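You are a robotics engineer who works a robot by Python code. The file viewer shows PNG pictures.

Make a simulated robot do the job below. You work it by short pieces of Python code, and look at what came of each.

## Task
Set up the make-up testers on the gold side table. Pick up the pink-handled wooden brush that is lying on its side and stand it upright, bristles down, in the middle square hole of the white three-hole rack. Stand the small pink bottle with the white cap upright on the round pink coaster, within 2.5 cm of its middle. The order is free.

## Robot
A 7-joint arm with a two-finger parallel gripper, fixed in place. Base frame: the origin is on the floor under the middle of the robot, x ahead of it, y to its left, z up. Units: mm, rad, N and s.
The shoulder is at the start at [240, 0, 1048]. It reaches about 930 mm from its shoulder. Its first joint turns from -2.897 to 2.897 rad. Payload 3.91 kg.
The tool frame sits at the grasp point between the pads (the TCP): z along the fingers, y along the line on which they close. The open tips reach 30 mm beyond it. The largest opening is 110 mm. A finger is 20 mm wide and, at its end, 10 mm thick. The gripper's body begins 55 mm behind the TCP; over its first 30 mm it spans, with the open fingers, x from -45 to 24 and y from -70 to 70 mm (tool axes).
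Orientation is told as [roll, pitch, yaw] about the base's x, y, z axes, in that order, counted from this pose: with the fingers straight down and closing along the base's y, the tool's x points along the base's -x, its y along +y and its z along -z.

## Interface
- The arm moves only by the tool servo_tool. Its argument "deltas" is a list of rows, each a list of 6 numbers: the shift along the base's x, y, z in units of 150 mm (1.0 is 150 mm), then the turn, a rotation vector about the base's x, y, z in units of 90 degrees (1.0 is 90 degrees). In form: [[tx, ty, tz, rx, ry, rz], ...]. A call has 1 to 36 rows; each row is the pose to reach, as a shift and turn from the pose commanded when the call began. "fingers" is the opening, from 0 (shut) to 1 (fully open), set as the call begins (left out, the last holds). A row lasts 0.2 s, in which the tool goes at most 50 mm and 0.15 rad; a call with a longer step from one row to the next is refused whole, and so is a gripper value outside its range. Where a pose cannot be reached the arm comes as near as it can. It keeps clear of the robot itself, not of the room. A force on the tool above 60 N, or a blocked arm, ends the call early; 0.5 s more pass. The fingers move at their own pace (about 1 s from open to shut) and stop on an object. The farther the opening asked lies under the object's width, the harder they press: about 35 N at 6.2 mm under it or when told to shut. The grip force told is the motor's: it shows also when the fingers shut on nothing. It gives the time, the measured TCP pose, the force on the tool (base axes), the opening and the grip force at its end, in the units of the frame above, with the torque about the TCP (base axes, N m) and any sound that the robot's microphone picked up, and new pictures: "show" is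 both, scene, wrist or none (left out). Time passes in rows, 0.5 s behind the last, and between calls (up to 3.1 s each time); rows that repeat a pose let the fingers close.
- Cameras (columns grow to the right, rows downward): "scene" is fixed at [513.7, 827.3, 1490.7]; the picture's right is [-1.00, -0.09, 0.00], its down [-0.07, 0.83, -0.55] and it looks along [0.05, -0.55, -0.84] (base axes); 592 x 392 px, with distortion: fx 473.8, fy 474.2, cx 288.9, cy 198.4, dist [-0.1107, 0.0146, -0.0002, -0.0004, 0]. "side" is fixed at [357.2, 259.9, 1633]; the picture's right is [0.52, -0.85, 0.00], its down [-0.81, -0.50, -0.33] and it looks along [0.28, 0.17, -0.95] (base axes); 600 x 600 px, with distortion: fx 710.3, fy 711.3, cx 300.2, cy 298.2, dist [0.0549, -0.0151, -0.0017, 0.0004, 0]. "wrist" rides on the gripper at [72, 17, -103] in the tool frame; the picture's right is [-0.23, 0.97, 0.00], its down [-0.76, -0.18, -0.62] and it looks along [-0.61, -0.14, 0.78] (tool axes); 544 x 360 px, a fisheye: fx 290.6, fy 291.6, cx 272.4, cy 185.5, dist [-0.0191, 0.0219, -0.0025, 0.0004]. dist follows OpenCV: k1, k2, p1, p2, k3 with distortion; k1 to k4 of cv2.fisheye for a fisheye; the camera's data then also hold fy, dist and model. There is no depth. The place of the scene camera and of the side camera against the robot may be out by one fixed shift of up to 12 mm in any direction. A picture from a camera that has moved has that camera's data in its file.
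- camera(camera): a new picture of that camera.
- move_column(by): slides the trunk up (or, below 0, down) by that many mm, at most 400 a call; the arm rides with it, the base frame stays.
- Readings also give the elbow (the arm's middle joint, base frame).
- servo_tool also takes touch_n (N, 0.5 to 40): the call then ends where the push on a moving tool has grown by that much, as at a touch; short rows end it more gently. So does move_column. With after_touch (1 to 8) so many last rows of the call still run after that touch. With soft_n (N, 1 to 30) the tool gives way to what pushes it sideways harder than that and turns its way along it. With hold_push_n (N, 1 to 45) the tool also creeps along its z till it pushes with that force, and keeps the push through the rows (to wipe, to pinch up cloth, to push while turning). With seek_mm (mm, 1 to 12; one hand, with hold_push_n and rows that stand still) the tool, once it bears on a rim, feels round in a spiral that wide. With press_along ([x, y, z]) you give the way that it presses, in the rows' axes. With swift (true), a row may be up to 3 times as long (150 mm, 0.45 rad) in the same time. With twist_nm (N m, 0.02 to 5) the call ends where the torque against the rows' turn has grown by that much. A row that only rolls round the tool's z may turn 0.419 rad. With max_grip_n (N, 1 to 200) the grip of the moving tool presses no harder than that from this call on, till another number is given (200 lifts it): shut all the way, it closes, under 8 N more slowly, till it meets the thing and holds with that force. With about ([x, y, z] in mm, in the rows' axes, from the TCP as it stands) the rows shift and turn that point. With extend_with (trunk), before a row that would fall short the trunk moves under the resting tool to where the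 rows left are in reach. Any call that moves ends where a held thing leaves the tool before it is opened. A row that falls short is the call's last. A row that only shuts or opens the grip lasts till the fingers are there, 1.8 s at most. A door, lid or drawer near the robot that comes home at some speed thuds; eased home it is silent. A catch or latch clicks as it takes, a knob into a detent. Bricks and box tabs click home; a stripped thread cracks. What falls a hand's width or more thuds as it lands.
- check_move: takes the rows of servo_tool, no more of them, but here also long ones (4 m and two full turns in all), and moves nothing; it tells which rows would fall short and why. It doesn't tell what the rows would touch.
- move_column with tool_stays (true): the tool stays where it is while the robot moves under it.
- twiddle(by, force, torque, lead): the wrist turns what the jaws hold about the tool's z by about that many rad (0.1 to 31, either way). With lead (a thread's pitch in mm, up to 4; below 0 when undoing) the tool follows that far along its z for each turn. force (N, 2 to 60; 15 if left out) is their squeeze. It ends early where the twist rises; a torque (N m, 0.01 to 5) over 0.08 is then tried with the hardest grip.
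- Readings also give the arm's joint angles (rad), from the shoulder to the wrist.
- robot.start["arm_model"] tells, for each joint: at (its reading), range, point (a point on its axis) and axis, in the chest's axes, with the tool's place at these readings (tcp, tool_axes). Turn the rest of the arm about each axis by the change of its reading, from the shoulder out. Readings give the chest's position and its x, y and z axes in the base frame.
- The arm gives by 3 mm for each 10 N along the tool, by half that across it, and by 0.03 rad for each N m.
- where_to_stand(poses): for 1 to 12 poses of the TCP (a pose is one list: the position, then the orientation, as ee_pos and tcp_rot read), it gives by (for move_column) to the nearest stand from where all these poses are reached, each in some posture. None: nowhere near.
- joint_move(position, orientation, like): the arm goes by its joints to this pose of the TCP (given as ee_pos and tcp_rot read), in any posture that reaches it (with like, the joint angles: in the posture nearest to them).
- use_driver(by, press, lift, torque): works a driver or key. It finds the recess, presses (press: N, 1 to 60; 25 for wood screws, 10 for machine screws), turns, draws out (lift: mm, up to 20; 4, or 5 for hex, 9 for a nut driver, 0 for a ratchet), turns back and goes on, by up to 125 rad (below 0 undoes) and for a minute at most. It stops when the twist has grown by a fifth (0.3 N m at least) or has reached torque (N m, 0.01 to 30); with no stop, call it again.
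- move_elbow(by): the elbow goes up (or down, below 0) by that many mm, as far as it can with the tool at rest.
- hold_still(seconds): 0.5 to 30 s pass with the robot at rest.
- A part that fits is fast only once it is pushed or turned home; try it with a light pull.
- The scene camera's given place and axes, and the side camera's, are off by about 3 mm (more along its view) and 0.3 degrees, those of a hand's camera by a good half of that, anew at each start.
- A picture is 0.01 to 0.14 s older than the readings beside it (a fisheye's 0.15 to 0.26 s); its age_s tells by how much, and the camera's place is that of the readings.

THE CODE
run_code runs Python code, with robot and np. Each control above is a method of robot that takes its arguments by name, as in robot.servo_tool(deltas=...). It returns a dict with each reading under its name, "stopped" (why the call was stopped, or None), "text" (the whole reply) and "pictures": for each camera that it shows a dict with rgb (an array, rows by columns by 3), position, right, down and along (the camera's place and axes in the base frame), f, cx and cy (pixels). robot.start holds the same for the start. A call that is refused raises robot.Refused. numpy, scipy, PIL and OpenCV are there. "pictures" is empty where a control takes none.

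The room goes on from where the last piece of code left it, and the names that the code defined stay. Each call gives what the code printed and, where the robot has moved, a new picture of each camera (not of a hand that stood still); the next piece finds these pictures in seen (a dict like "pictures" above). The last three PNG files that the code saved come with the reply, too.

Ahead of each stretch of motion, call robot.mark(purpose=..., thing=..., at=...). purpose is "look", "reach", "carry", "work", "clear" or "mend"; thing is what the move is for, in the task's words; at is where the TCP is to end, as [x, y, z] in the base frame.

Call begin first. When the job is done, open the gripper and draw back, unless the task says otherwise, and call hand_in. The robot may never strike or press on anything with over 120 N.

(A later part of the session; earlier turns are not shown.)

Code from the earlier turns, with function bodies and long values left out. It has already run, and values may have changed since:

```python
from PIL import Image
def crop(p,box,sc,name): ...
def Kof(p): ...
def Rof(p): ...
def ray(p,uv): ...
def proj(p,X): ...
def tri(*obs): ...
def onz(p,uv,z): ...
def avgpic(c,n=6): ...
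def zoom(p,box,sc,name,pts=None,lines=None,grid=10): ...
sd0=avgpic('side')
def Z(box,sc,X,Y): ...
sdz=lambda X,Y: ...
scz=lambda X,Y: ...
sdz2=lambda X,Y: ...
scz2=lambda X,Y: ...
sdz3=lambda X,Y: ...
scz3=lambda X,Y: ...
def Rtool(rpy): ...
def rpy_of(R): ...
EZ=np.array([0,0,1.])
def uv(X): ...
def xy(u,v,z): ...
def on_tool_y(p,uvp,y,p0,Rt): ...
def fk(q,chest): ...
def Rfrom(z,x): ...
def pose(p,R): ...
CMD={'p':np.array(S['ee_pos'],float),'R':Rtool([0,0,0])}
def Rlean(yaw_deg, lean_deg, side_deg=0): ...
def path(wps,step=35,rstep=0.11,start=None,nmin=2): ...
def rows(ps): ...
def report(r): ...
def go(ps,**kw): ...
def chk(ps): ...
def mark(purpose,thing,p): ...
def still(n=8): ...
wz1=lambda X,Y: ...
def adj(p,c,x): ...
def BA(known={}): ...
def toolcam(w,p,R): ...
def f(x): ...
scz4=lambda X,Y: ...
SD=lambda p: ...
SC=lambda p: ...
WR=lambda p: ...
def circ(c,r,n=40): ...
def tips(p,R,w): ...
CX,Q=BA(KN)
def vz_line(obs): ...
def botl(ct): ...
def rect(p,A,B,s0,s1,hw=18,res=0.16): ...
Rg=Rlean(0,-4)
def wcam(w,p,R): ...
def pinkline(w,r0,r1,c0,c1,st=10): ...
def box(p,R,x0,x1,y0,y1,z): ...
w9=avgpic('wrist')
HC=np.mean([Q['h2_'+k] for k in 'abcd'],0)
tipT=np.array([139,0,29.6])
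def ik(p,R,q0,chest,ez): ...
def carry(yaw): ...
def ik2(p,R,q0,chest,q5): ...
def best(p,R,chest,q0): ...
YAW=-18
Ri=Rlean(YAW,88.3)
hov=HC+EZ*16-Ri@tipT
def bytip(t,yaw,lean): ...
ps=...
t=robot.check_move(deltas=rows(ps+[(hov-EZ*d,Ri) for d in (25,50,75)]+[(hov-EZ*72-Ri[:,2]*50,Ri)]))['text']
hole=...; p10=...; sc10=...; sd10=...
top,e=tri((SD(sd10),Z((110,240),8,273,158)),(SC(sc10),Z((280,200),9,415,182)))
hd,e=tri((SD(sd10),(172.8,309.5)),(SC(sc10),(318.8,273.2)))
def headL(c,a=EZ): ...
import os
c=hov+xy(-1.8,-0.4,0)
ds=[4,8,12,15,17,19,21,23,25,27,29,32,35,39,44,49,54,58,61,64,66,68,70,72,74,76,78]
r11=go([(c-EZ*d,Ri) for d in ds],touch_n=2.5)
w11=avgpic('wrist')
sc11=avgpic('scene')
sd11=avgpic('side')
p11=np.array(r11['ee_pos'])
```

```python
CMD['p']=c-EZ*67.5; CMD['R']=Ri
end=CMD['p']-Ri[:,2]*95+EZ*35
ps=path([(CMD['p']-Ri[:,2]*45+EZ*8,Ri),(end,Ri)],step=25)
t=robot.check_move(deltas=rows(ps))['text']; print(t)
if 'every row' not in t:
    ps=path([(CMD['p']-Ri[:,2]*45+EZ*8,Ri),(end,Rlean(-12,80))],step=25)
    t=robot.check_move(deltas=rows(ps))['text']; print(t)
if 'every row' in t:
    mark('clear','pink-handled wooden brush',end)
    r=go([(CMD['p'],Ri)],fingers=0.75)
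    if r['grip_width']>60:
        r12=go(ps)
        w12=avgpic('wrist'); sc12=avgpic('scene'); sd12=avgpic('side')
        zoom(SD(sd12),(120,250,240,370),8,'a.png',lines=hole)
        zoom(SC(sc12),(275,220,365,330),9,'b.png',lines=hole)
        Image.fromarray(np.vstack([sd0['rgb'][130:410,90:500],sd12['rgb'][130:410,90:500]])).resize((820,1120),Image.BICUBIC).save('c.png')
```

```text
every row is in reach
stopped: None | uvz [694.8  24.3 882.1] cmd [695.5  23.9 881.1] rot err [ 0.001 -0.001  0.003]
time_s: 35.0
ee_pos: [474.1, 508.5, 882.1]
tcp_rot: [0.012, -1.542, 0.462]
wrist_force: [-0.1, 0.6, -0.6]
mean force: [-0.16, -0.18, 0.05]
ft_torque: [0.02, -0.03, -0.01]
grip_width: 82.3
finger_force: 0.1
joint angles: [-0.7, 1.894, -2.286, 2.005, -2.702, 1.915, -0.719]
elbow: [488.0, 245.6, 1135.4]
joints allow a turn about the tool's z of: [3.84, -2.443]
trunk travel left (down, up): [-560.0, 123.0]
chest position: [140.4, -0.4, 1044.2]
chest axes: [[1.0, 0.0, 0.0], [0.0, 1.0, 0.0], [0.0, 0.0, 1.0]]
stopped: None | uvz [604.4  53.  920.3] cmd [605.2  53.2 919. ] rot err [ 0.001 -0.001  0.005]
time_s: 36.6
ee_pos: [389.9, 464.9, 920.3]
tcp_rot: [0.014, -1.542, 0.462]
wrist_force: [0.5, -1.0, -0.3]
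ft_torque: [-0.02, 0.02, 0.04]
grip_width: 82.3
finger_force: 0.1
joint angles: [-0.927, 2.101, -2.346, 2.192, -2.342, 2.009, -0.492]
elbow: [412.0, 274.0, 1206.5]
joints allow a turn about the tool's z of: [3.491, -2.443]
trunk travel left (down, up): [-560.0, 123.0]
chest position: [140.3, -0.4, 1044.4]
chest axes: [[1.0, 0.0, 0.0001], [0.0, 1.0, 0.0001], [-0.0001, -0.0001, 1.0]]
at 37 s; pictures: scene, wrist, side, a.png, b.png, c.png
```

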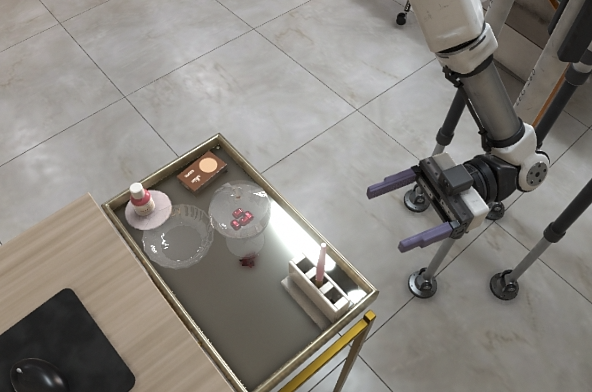

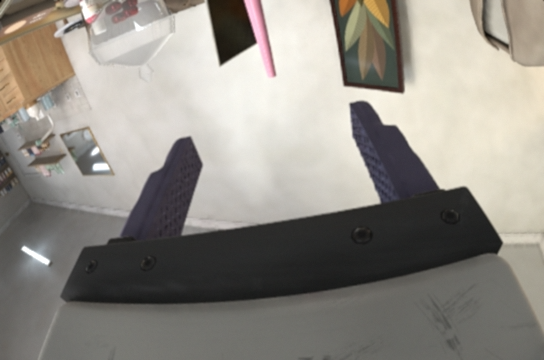

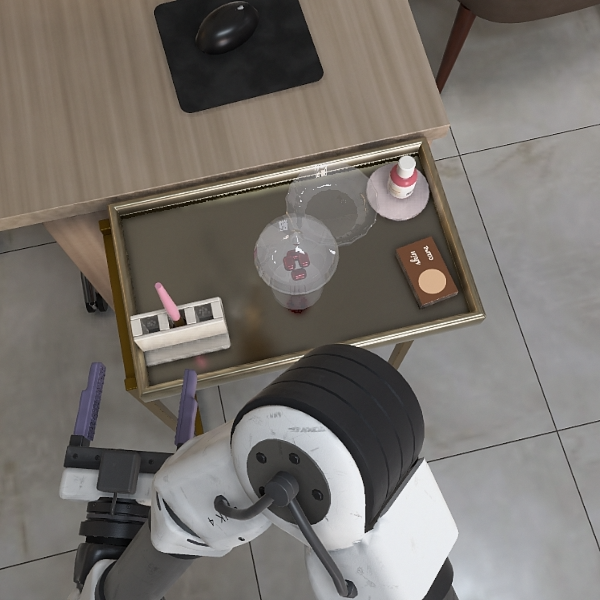

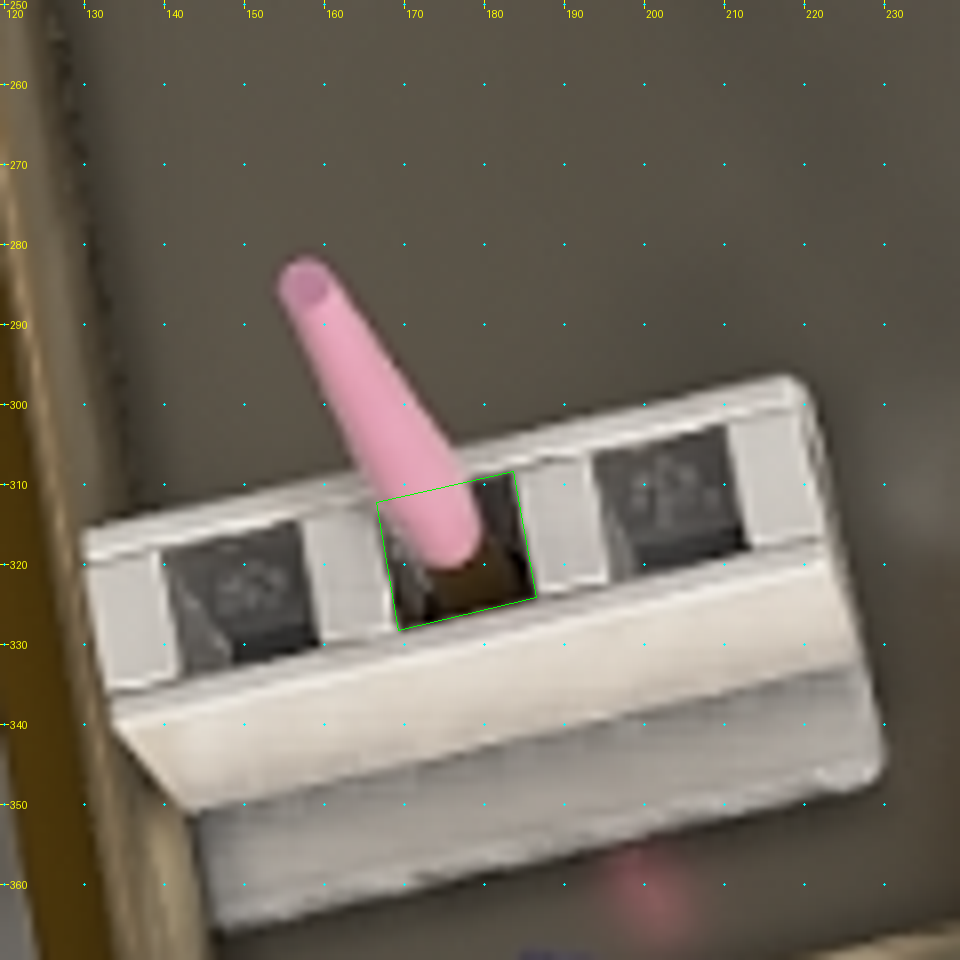

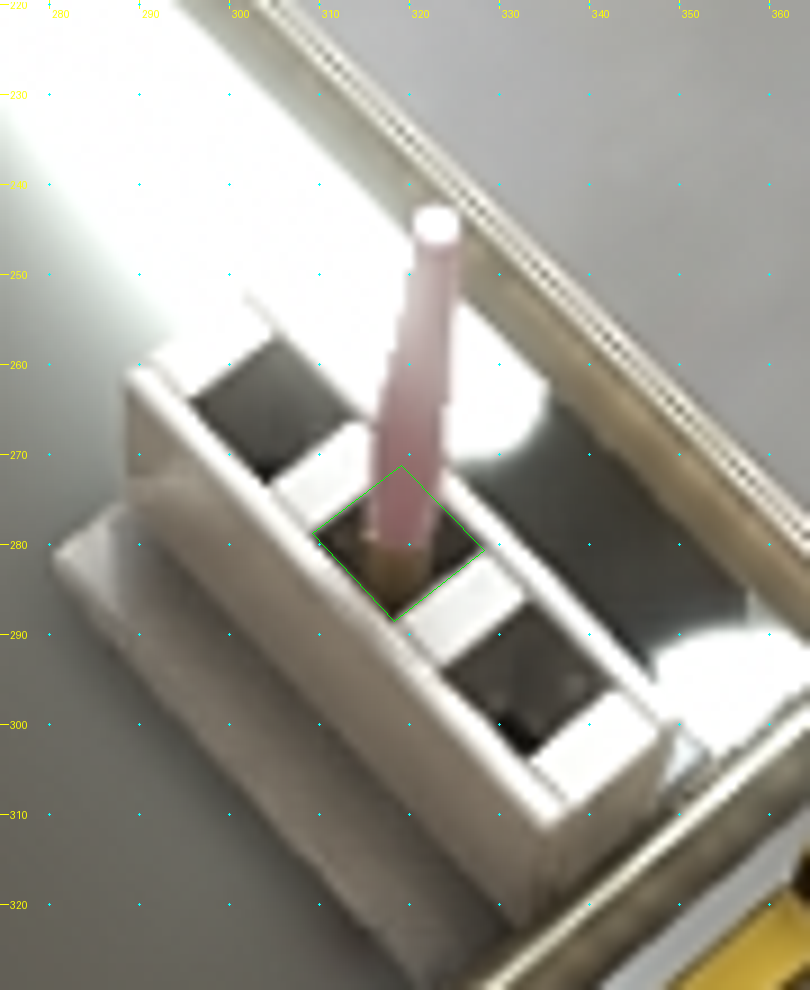

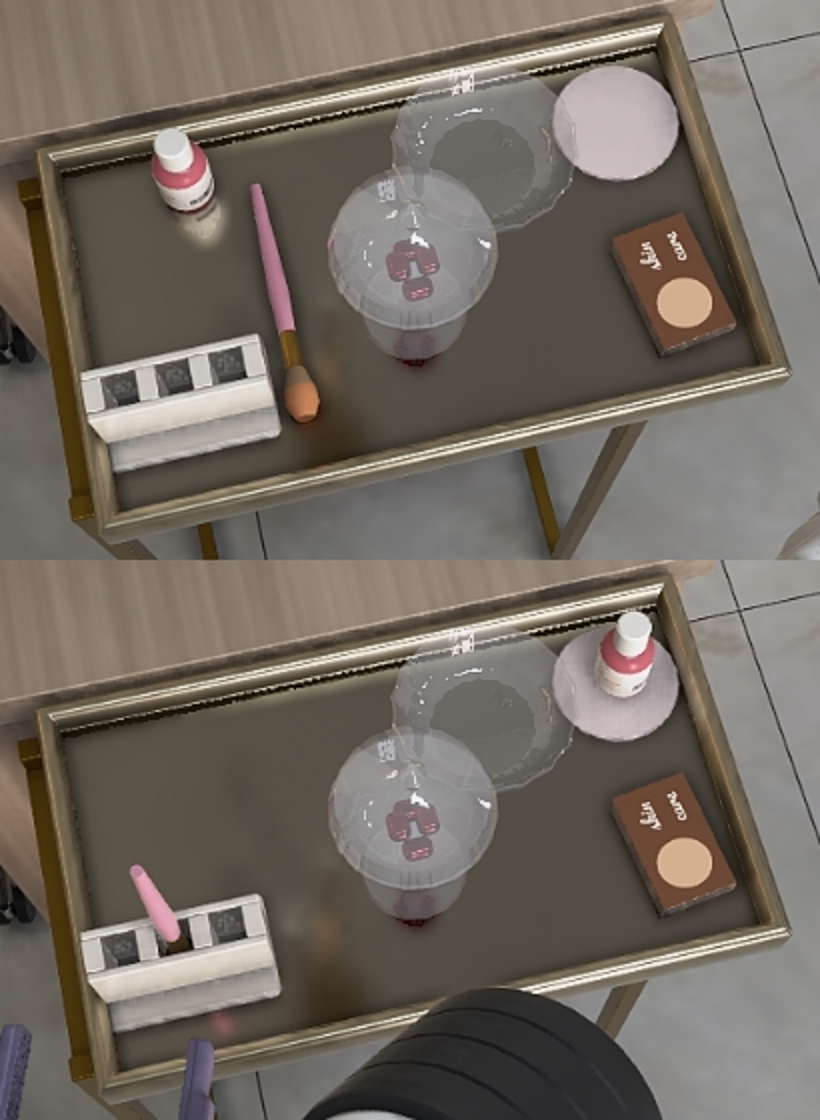

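Request:
hand_in()

```text
Handed in.
```

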